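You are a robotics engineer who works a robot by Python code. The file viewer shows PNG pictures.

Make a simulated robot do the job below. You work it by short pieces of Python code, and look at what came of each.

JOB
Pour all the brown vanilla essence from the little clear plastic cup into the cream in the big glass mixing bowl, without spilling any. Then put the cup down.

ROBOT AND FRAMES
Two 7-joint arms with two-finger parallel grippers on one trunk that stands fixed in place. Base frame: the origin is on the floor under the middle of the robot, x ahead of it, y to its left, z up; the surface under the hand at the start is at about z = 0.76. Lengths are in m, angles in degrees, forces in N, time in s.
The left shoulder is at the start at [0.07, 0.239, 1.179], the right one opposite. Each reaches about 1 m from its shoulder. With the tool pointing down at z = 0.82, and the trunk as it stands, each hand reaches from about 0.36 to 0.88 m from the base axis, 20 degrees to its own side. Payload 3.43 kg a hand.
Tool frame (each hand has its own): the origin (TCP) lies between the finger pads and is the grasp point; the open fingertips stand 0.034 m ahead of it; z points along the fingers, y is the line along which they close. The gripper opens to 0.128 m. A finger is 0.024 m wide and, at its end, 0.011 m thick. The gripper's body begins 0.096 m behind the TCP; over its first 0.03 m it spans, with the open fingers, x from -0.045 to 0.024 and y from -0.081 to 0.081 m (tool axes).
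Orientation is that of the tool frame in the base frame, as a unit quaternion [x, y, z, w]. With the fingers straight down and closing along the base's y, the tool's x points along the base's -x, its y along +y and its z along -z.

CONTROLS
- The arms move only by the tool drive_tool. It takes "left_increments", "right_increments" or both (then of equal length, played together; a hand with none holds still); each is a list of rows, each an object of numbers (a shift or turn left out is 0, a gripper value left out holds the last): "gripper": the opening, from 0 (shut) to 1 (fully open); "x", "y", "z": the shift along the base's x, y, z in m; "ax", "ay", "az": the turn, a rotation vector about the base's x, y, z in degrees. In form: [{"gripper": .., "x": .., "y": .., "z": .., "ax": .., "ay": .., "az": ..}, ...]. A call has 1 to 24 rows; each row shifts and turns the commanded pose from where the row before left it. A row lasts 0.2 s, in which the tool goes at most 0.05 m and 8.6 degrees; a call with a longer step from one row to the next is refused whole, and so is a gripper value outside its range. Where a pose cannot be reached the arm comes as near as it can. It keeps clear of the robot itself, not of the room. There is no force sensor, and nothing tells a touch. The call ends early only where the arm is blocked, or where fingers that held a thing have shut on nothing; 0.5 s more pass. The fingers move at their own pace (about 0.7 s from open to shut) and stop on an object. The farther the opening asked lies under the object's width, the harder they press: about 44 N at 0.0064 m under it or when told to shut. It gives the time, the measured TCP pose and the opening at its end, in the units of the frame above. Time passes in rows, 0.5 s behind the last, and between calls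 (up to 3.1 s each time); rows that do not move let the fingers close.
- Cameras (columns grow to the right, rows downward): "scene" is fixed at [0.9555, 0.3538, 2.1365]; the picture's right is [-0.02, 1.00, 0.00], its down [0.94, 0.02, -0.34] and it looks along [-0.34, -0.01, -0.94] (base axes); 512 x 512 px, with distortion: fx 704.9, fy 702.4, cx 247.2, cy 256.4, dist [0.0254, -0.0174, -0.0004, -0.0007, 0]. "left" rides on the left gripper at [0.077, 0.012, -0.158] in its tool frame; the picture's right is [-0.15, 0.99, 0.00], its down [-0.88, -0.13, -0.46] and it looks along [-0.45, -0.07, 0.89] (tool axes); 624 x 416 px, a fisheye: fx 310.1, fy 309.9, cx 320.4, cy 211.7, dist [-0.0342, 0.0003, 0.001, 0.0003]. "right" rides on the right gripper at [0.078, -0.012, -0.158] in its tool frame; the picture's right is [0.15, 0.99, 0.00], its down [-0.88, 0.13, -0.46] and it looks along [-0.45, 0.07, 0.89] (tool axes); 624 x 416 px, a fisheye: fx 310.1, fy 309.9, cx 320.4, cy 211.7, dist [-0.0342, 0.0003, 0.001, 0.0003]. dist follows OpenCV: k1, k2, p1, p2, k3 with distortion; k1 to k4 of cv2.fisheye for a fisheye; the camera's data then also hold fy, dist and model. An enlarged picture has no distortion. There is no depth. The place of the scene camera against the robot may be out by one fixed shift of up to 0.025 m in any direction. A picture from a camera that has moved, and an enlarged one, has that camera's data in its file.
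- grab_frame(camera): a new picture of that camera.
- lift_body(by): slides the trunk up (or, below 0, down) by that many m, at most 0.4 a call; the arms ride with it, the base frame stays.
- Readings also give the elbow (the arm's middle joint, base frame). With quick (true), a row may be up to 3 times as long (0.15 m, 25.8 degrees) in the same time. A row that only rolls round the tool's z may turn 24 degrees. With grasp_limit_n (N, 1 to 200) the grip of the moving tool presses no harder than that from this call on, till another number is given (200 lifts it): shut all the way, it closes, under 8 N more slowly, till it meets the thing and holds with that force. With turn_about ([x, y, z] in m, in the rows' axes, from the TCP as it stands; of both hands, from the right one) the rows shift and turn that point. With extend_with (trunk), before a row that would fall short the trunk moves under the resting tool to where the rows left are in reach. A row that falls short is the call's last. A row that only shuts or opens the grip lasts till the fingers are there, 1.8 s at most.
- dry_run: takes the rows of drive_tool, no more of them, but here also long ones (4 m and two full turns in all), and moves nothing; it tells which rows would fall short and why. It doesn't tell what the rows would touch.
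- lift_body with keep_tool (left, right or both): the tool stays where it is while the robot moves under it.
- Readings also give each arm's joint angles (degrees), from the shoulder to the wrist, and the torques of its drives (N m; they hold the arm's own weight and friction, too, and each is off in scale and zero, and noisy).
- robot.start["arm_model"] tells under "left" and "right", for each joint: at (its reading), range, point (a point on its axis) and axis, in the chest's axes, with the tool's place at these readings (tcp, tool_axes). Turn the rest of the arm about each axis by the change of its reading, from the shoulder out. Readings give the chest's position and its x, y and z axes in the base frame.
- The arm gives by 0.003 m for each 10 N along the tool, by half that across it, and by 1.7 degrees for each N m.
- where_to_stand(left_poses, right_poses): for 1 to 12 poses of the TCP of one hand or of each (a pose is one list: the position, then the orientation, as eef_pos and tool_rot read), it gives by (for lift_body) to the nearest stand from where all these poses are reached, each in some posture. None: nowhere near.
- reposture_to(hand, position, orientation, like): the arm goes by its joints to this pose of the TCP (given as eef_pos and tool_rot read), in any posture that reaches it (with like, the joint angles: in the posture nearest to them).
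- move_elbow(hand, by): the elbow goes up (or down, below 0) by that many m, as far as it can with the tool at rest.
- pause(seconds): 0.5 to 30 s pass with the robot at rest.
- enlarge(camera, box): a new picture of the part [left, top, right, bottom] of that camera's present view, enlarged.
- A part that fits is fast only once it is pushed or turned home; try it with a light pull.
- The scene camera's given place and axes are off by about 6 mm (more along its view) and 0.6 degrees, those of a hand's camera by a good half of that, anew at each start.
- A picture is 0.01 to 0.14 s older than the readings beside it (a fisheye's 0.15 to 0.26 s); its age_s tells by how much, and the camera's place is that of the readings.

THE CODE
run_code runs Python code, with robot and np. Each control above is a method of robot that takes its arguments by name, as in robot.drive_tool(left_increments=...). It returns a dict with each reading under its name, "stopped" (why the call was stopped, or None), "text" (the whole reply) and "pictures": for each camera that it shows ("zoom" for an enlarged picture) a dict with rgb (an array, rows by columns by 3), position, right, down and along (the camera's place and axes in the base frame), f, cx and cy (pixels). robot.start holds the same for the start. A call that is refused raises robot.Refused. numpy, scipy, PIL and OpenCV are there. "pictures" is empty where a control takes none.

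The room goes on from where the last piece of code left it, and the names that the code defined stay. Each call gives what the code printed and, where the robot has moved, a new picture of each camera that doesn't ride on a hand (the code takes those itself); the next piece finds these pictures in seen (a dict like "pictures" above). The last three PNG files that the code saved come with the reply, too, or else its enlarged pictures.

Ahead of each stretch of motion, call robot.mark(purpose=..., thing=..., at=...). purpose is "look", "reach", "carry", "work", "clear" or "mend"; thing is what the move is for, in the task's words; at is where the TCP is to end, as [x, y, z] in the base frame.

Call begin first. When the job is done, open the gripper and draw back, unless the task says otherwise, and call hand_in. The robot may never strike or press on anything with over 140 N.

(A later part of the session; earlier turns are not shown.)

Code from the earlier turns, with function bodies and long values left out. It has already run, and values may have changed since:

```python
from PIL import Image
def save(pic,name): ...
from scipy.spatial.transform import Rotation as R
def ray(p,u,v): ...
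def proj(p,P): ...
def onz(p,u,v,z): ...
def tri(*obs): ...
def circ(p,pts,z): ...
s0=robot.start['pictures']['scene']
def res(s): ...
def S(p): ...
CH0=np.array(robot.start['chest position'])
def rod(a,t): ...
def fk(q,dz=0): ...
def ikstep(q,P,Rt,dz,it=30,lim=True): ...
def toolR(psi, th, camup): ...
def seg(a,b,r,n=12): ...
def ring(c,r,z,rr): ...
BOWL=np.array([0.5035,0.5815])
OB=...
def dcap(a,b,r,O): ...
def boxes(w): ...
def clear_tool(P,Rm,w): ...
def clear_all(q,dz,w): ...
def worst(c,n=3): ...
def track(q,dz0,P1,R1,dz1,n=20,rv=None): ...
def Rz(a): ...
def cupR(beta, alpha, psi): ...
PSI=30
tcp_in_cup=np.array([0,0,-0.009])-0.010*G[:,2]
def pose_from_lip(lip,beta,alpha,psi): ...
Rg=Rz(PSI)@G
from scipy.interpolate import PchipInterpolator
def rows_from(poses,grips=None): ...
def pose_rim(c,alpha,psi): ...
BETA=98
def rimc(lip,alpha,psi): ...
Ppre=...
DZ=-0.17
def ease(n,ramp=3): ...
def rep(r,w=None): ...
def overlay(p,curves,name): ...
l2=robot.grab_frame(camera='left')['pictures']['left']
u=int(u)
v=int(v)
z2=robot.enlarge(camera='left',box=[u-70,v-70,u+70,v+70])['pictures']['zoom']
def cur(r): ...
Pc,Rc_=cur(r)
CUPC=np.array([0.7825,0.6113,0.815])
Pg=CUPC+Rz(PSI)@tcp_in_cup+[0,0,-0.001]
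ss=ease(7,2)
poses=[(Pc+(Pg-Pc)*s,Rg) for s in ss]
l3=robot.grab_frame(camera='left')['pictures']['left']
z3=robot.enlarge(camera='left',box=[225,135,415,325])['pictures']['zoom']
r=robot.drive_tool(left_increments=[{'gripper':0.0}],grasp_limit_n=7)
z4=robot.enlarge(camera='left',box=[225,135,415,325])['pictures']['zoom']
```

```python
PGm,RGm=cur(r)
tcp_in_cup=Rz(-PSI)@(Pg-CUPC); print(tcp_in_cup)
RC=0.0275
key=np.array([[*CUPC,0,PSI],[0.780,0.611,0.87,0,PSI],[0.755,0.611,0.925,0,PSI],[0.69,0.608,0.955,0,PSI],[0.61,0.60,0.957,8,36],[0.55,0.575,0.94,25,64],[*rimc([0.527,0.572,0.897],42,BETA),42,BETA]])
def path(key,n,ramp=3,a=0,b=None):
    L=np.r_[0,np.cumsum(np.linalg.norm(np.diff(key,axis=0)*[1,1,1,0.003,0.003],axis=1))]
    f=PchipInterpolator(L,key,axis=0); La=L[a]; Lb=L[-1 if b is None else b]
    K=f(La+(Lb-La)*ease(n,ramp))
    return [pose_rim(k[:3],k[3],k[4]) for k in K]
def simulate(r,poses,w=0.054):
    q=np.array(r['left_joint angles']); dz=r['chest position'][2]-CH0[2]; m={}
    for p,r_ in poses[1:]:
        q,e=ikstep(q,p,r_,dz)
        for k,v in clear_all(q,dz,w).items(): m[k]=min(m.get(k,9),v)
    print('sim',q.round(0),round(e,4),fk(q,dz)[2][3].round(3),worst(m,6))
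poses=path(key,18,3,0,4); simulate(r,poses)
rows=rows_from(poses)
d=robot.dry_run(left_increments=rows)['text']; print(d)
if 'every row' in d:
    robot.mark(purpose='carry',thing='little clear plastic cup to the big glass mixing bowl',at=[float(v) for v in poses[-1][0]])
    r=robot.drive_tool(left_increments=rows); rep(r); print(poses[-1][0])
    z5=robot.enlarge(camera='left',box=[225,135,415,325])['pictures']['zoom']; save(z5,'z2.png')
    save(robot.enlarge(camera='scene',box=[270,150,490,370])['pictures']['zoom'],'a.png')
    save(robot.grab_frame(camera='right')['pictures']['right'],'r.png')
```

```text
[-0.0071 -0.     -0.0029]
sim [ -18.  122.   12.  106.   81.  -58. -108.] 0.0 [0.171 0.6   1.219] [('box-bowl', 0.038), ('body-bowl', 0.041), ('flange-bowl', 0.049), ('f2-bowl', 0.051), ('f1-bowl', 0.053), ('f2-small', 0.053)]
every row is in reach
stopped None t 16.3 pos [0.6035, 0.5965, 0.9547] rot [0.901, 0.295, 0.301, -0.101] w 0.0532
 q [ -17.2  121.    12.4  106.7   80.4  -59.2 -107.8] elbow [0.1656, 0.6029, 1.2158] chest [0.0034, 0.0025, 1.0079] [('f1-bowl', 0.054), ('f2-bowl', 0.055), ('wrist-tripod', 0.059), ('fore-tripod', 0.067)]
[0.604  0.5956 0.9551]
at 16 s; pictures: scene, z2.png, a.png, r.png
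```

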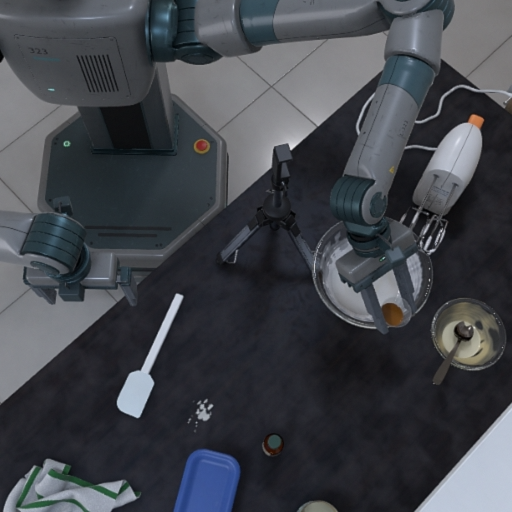

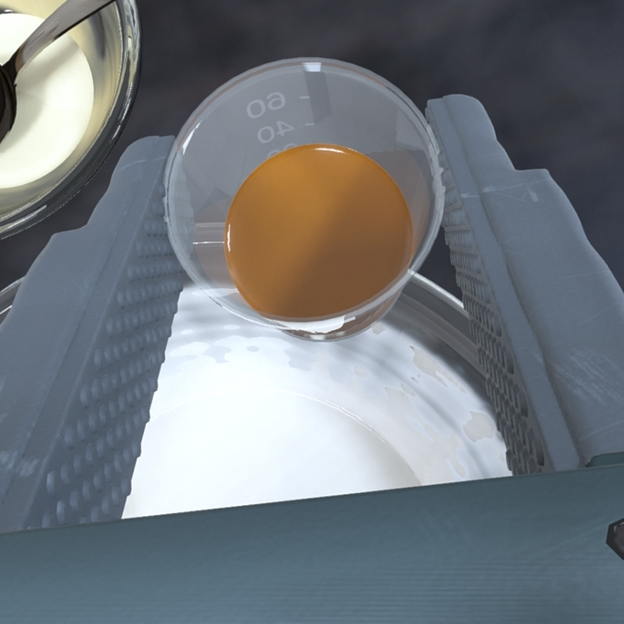

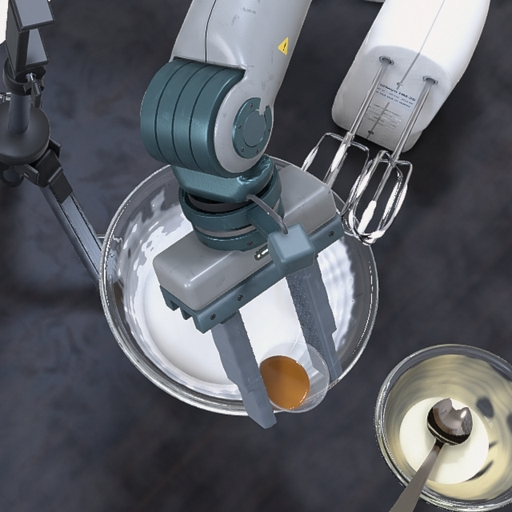

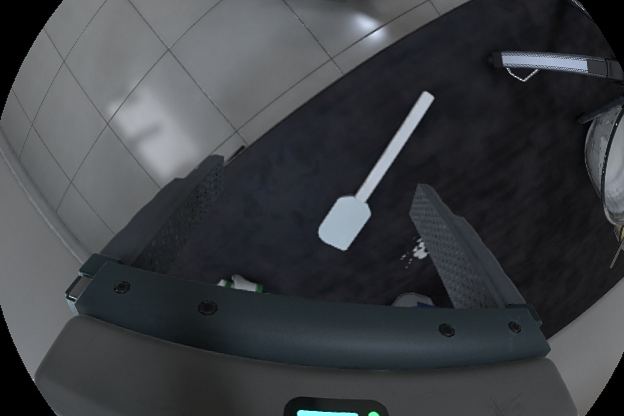

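```python
poses=path(key,14,3,4,6); simulate(r,poses)
rows=rows_from(poses); print(max(np.linalg.norm([r_['ax'],r_['ay'],r_['az']]) for r_ in rows))
d=robot.dry_run(left_increments=rows)['text']; print(d)
if 'every row' in d:
    robot.mark(purpose='carry',thing='little clear plastic cup over the cream',at=[float(v) for v in poses[-1][0]])
    r=robot.drive_tool(left_increments=rows); rep(r); print(poses[-1][0])
    z5=robot.enlarge(camera='left',box=[225,135,415,325])['pictures']['zoom']; save(z5,'z2.png')
    l5=robot.grab_frame(camera='left')['pictures']['left']
    overlay(l5,[(ring(BOWL,0.069,0.79,0)[:,:3],(0,255,0)),(ring(BOWL,0.114,0.868,0)[:,:3],(0,255,255)),(seg([0.527,0.572,0.897],[0.527,0.572,0.79],0,30)[:,:3],(255,0,0)),(OB['beaters'][:,:3],(255,0,255))],'l.png')
    save(robot.enlarge(camera='right',box=[540,90,624,250])['pictures']['zoom'],'r.png')
```

```text
sim [-25. 126.  14.  96. 119. -75. -68.] 0.0 [0.207 0.582 1.229] [('f1-bowl', 0.03), ('f2-beaters', 0.042), ('f2-bowl', 0.052), ('wrist-tripod', 0.054), ('fore-tripod', 0.06), ('f2-tripod', 0.075)]
6.7187800904713955
every row is in reach
stopped None t 19.7 pos [0.5305, 0.5443, 0.9155] rot [0.656, 0.754, 0.018, -0.021] w 0.0532
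 q [-24.  125.6  14.4  96.7 118.4 -75.4 -66.9] elbow [0.2069, 0.5829, 1.2299] chest [0.0035, 0.0024, 1.0078] [('f1-bowl', 0.032), ('f2-bowl', 0.053), ('f2-beaters', 0.07), ('f2-tripod', 0.072)]
[0.5308 0.5446 0.918 ]
at 21 s; pictures: scene, z2.png, l.png, r.png
```

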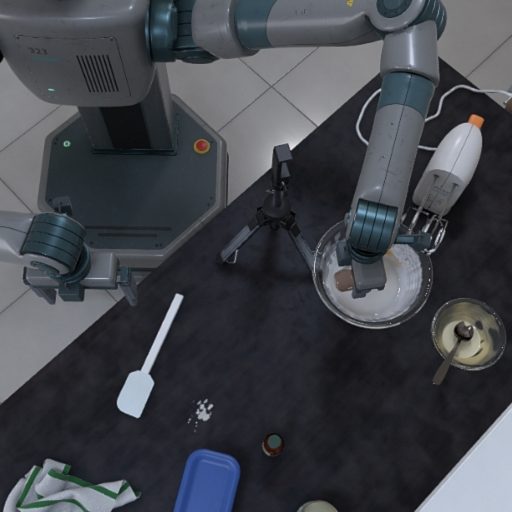

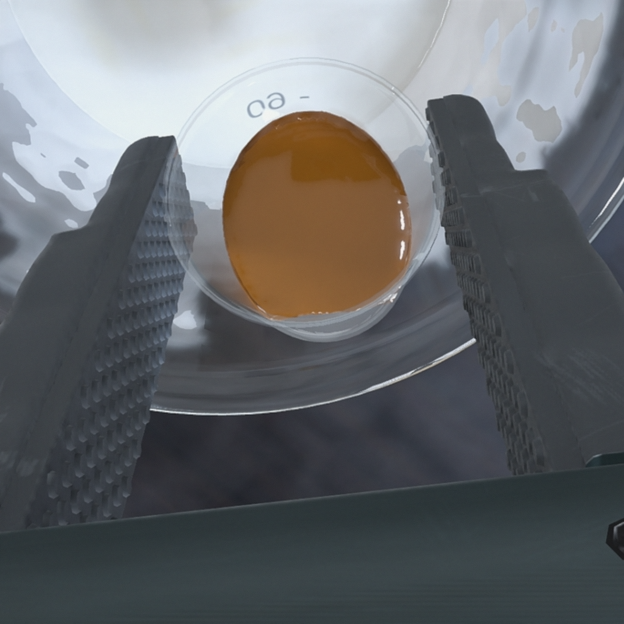

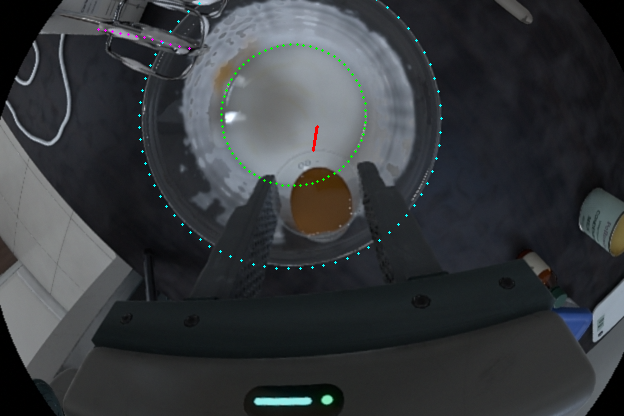

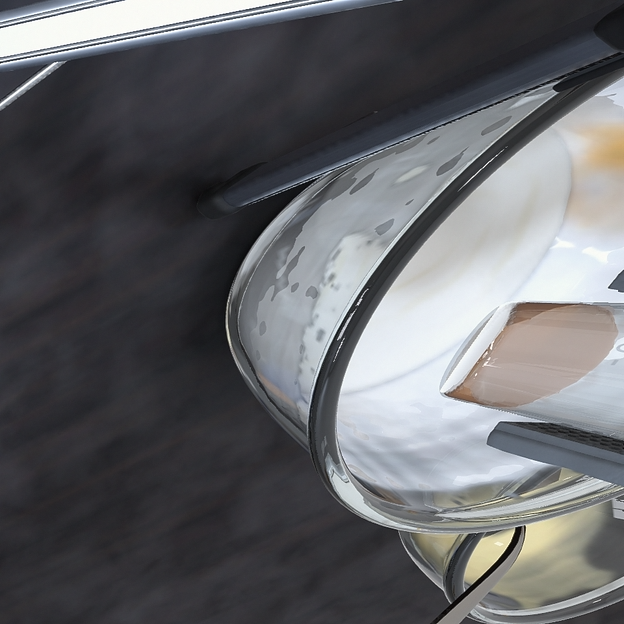

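```python
pk=np.array([[42,0.527,0.572,0.897],[58,0.526,0.572,0.878],[80,0.528,0.571,0.880],[110,0.537,0.564,0.910]])
fl=PchipInterpolator(pk[:,0],pk[:,1:],axis=0)
al=42+68*ease(22,2)
pour=[pose_rim(rimc(fl(a),a,BETA),a,BETA) for a in al]
simulate(r,pour)
rows=rows_from(pour)
d=robot.dry_run(left_increments=rows)['text']; print(d)
if 'every row' in d:
    robot.mark(purpose='work',thing='pour the vanilla essence into the cream',at=[float(v) for v in pour[-1][0]])
    r=robot.drive_tool(left_increments=rows); rep(r); print(pour[-1][0],R.from_matrix(pour[-1][1]).as_quat())
    save(robot.grab_frame(camera='left')['pictures']['left'],'l0.png')
    r=robot.pause(seconds=2.0)
    z6=robot.enlarge(camera='left',box=[225,115,415,305])['pictures']['zoom']; save(z6,'z2.png')
    l6=robot.grab_frame(camera='left')['pictures']['left']; save(l6,'l.png')
```

```text
sim [-62. 105.  55.  59. 164. -98. -97.] 0.0 [0.197 0.647 1.055] [('f1-bowl', 0.026), ('body-beaters', 0.027), ('f2-beaters', 0.03), ('cam-beaters', 0.046), ('fore-mixer', 0.048), ('flange-beaters', 0.05)]
every row is in reach
stopped None t 25.5 pos [0.5363, 0.5727, 0.9427] rot [0.556, 0.635, -0.353, 0.404] w 0.0532
 q [-60.7 104.1  54.6  60.6 163.3 -97.7 -96.9] elbow [0.1938, 0.6488, 1.058] chest [0.0028, 0.0034, 1.0082] [('body-beaters', 0.029), ('f2-beaters', 0.033), ('cam-beaters', 0.044), ('fore-mixer', 0.049)]
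[0.5357 0.573  0.9435] [ 0.5533  0.6365 -0.3525  0.4055]
at 28 s; pictures: scene, l0.png, z2.png, l.png
```

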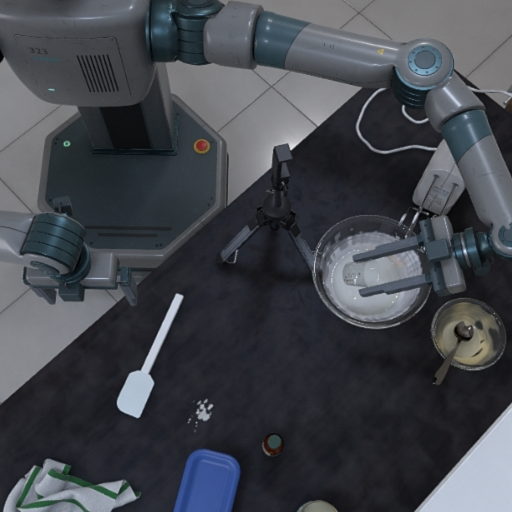

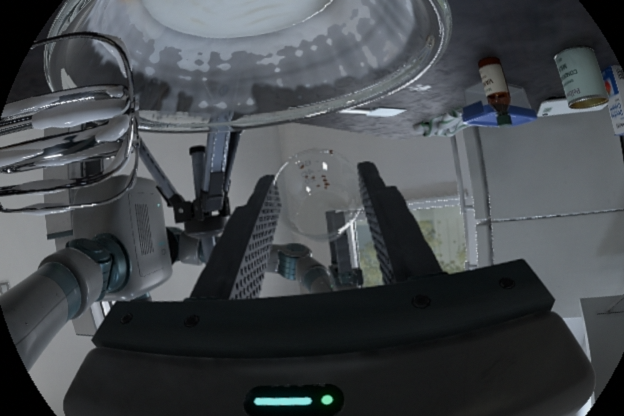

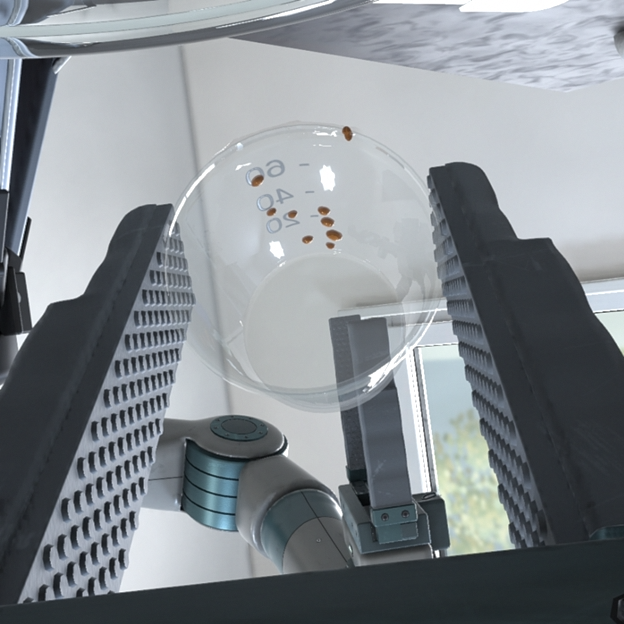

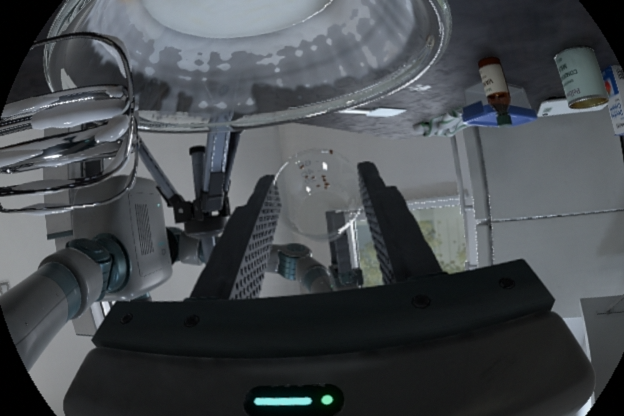

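```python
save(robot.enlarge(camera='scene',box=[300,195,450,345])['pictures']['zoom'],'a.png')
save(robot.enlarge(camera='right',box=[540,90,624,250])['pictures']['zoom'],'r.png')
save(robot.enlarge(camera='left',box=[270,135,370,235])['pictures']['zoom'],'z2.png')
```

```text
at 28 s; pictures: a.png, r.png, z2.png
```

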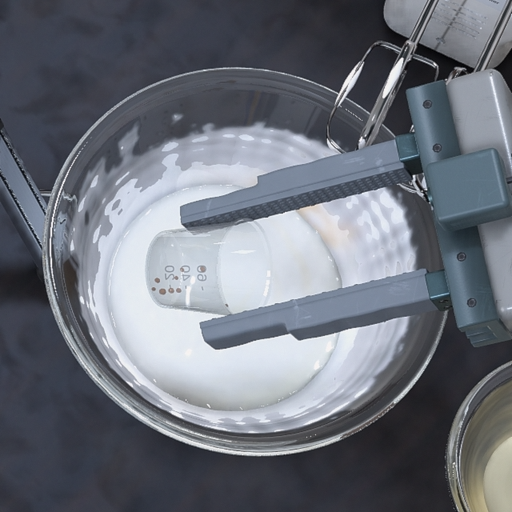

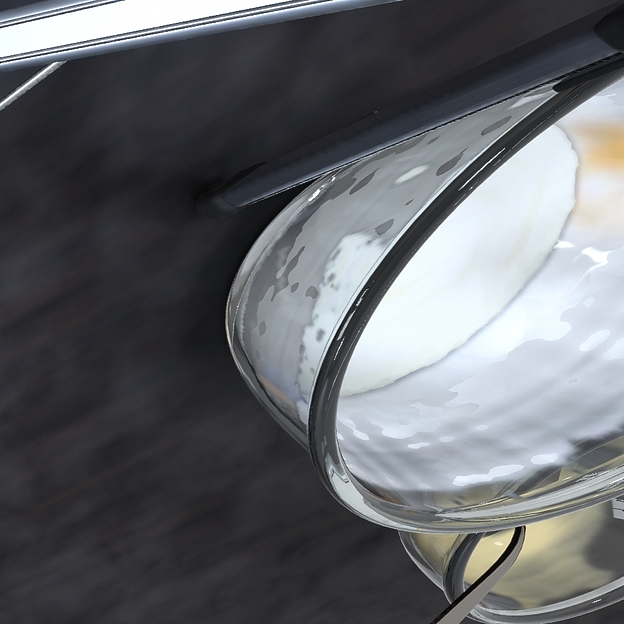

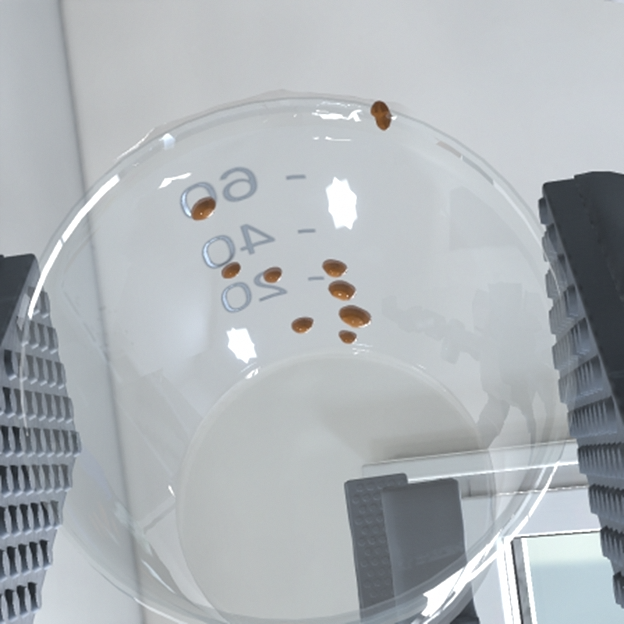

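```python
kb=np.array([[*rimc(fl(110),110,BETA),110,BETA],[0.543,0.574,0.943,70,92],[0.565,0.584,0.951,30,62],[0.62,0.602,0.955,6,35],[0.69,0.609,0.948,0,PSI],[0.755,0.611,0.915,0,PSI],[0.781,0.611,0.86,0,PSI],[*(CUPC-[0,0,0.0005]),0,PSI]])
pa=path(kb,19,2,0,3); pb=path(kb,16,3,3,7)
simulate(r,pa+pb[1:])
ra=rows_from(pa); rb=rows_from(pb); print(max(np.linalg.norm([r_['ax'],r_['ay'],r_['az']]) for r_ in ra), rb[-1])
d=robot.dry_run(left_increments=ra)['text']; print(d)
if 'every row' in d:
    robot.mark(purpose='carry',thing='put the emptied little plastic cup down',at=[float(v) for v in pb[-1][0]])
    r=robot.drive_tool(left_increments=ra); rep(r)
    simulate(r,pb)
    d=robot.dry_run(left_increments=rb)['text']; print(d)
    if r['stopped'] is None and 'every row' in d and r['left_elbow'][1]>0.585 and r['left_elbow'][2]>1.12:
        r=robot.drive_tool(left_increments=rb); rep(r); print(PGm)
    save(robot.enlarge(camera='left',box=[225,135,415,325])['pictures']['zoom'],'z2.png')
    save(robot.enlarge(camera='scene',box=[345,375,435,465])['pictures']['zoom'],'a.png')
```

```text
sim [ -66.  125.   45.   80.   62.  -44. -107.] 0.0 [0.319 0.58  1.094] [('body-beaters', 0.033), ('f2-beaters', 0.035), ('box-bowl', 0.036), ('body-bowl', 0.037), ('flange-bowl', 0.045), ('f1-bowl', 0.047)]
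7.916842728188605 {'x': 2.512369932206049e-05, 'y': 5.112937603624079e-05, 'z': -0.0055943728125466, 'ax': 0.0, 'ay': 0.0, 'az': 0.0}
every row is in reach
stopped None t 32.3 pos [0.6147, 0.5973, 0.953] rot [0.899, 0.284, 0.318, -0.102] w 0.0532
 q [ -37.2  107.4   45.6  106.5   69.5  -75.8 -112.8] elbow [0.1812, 0.6422, 1.1135] chest [0.0042, 0.0015, 1.0091] [('f2-bowl', 0.053), ('f1-bowl', 0.057), ('wrist-tripod', 0.061), ('fore-tripod', 0.07)]
sim [ -66.  125.   44.   80.   62.  -44. -106.] 0.0 [0.319 0.579 1.095] [('box-bowl', 0.036), ('body-bowl', 0.037), ('flange-bowl', 0.045), ('f2-small', 0.048), ('f2-bowl', 0.049), ('f1-bowl', 0.056)]
every row is in reach
at 32 s; pictures: scene, z2.png, a.png
```

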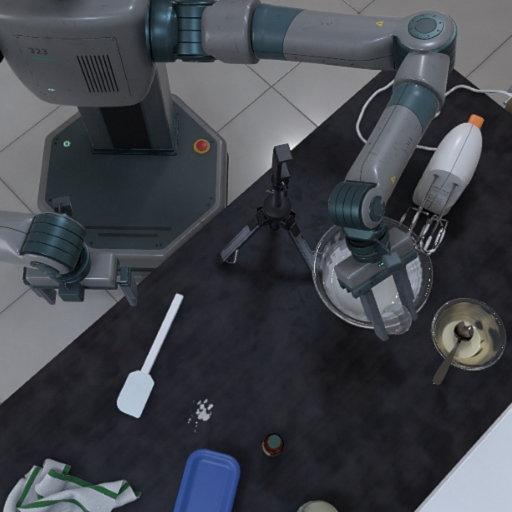

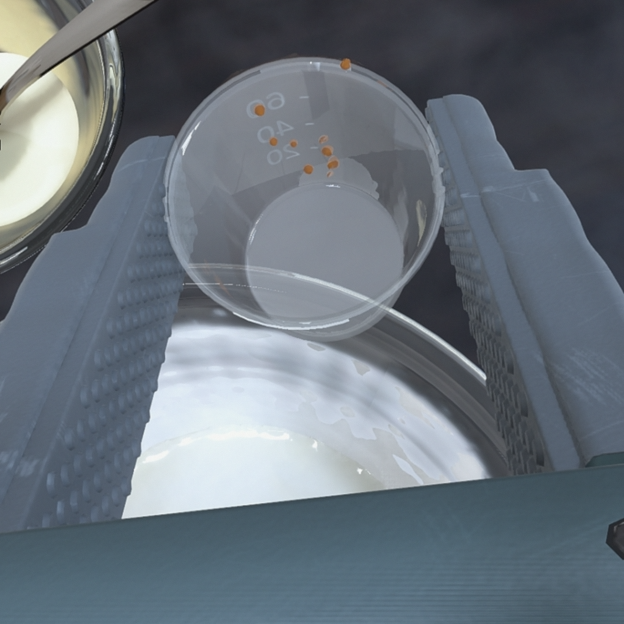

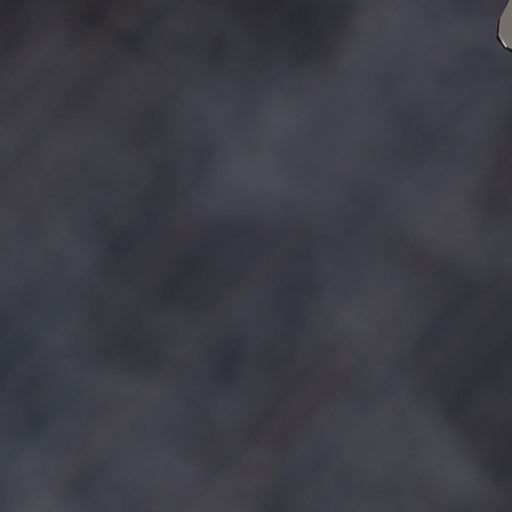

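```python
r=robot.drive_tool(left_increments=rb); rep(r); print(PGm)
save(robot.enlarge(camera='left',box=[225,135,415,325])['pictures']['zoom'],'z2.png')
save(robot.enlarge(camera='scene',box=[345,375,435,465])['pictures']['zoom'],'a.png')
```

```text
stopped None t 36.2 pos [0.7762, 0.6064, 0.811] rot [0.892, 0.239, 0.37, -0.1] w 0.0532
 q [-58.3 129.7  29.1  81.5  64.6 -37.  -99.5] elbow [0.3289, 0.5584, 1.1354] chest [0.0046, 0.0012, 1.0087] [('box-bowl', 0.036), ('body-bowl', 0.037), ('flange-bowl', 0.046), ('f2-small', 0.056)]
[0.7762 0.6059 0.811 ]
at 36 s; pictures: scene, z2.png, a.png
```

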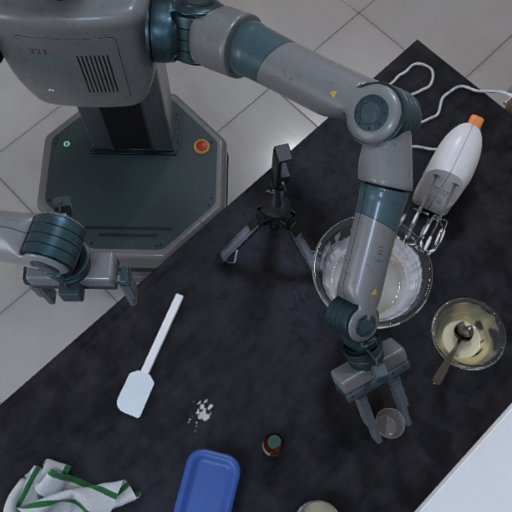

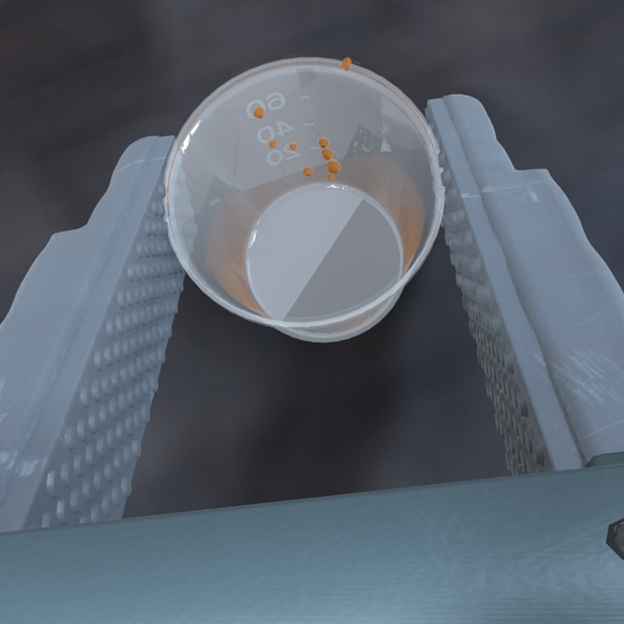

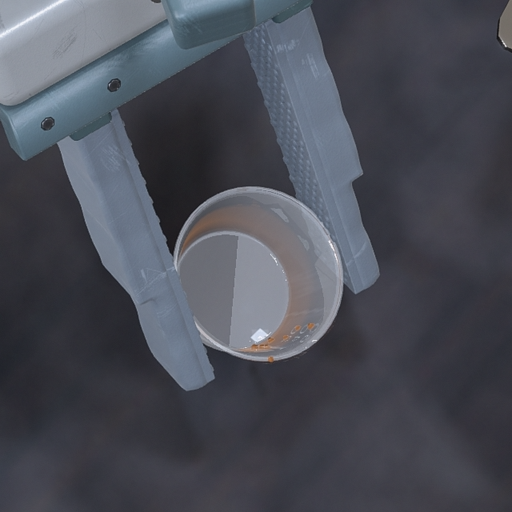

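```python
Pc,Rc_=cur(r)
h=Rz(PSI)@[1,0,0]
poses=[(Pc-h*0.07*(1-(1-s)**1.6)+np.array([0,0,0.17*s]),Rc_) for s in ease(9,2)]
simulate(r,poses,0.096)
robot.mark(purpose='clear',thing='little clear plastic cup',at=[float(v) for v in poses[-1][0]])
r=robot.drive_tool(left_increments=[{'gripper':0.75}]+rows_from(poses)); rep(r)
l9=robot.grab_frame(camera='left')['pictures']['left']
u,v=proj(l9,np.array([0.7825,0.611,0.80]))[0]; u=int(u);v=int(v)
z9=robot.enlarge(camera='left',box=[u-60,v-60,u+60,v+60])['pictures']['zoom']
overlay(z9,[(ring(CUPC,0.0275,0.815,0)[:,:3],(0,255,0))],'z2.png')
s9=robot.grab_frame(camera='scene')['pictures']['scene']
Image.fromarray(((s9['rgb'].astype(int)+s0['rgb'])//2).astype(np.uint8)).resize((1024,1024),Image.LANCZOS).save('s.png')
save(robot.enlarge(camera='scene',box=[260,200,512,452])['pictures']['zoom'],'a.png')
```

```text
sim [ -35.  127.   28.   93.   76.  -52. -110.] 0.0 [0.25  0.573 1.213] [('f2-small', 0.034), ('box-bowl', 0.037), ('body-bowl', 0.038), ('flange-bowl', 0.048), ('f2-bowl', 0.057), ('wrist-bowl', 0.065)]
stopped None t 38.9 pos [0.7146, 0.5711, 0.9811] rot [0.892, 0.24, 0.369, -0.1] w 0.0965
 q [ -34.3  127.1   27.2   94.3   76.4  -52.6 -109.9] elbow [0.2493, 0.5708, 1.2162] chest [0.0045, 0.0012, 1.0092] [('fore-tripod', 0.075), ('wrist-tripod', 0.098), ('f2-small', 0.111), ('f2-bowl', 0.118)]
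at 39 s; pictures: scene, z2.png, s.png, a.png
```

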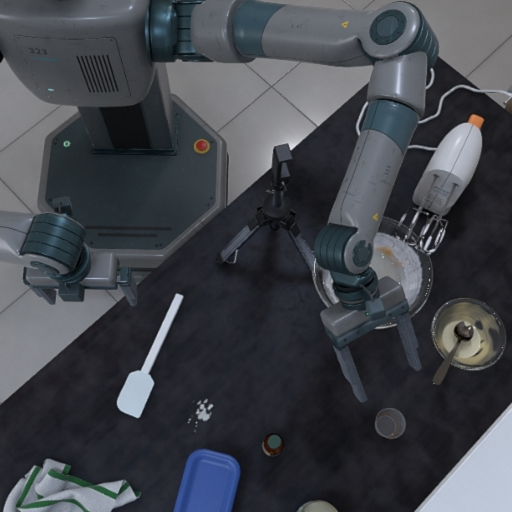

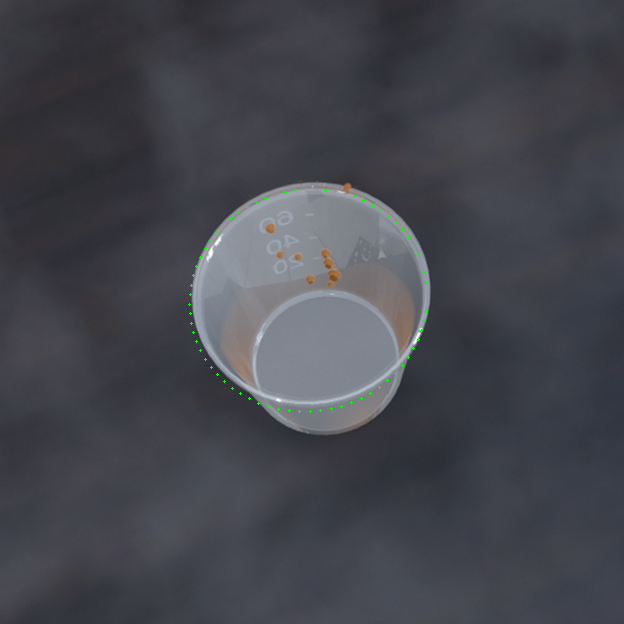

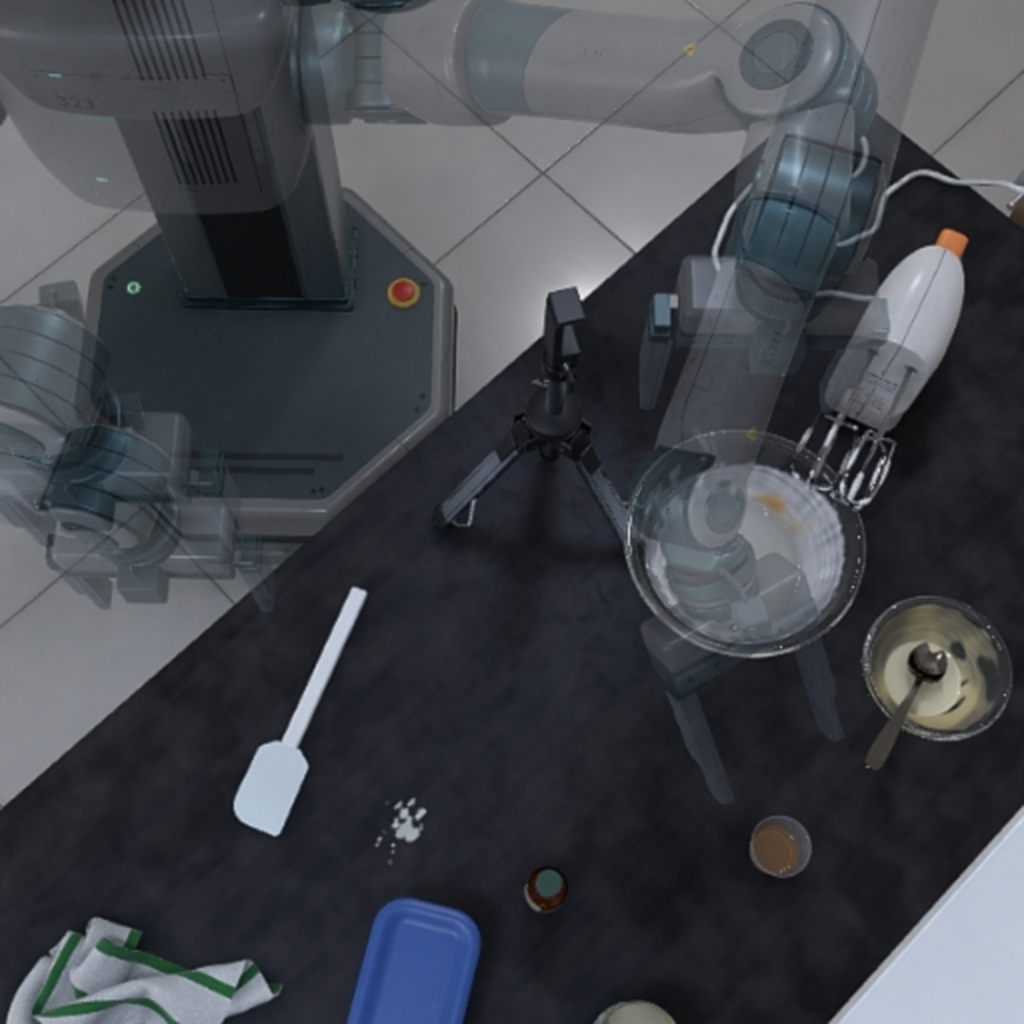

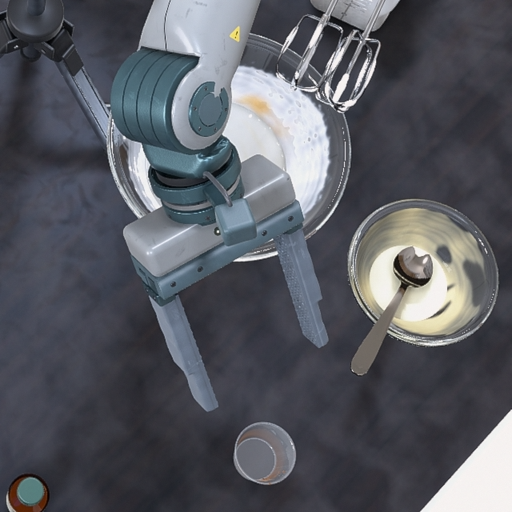

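Request:
hand_in()

```text
Handed in.
```

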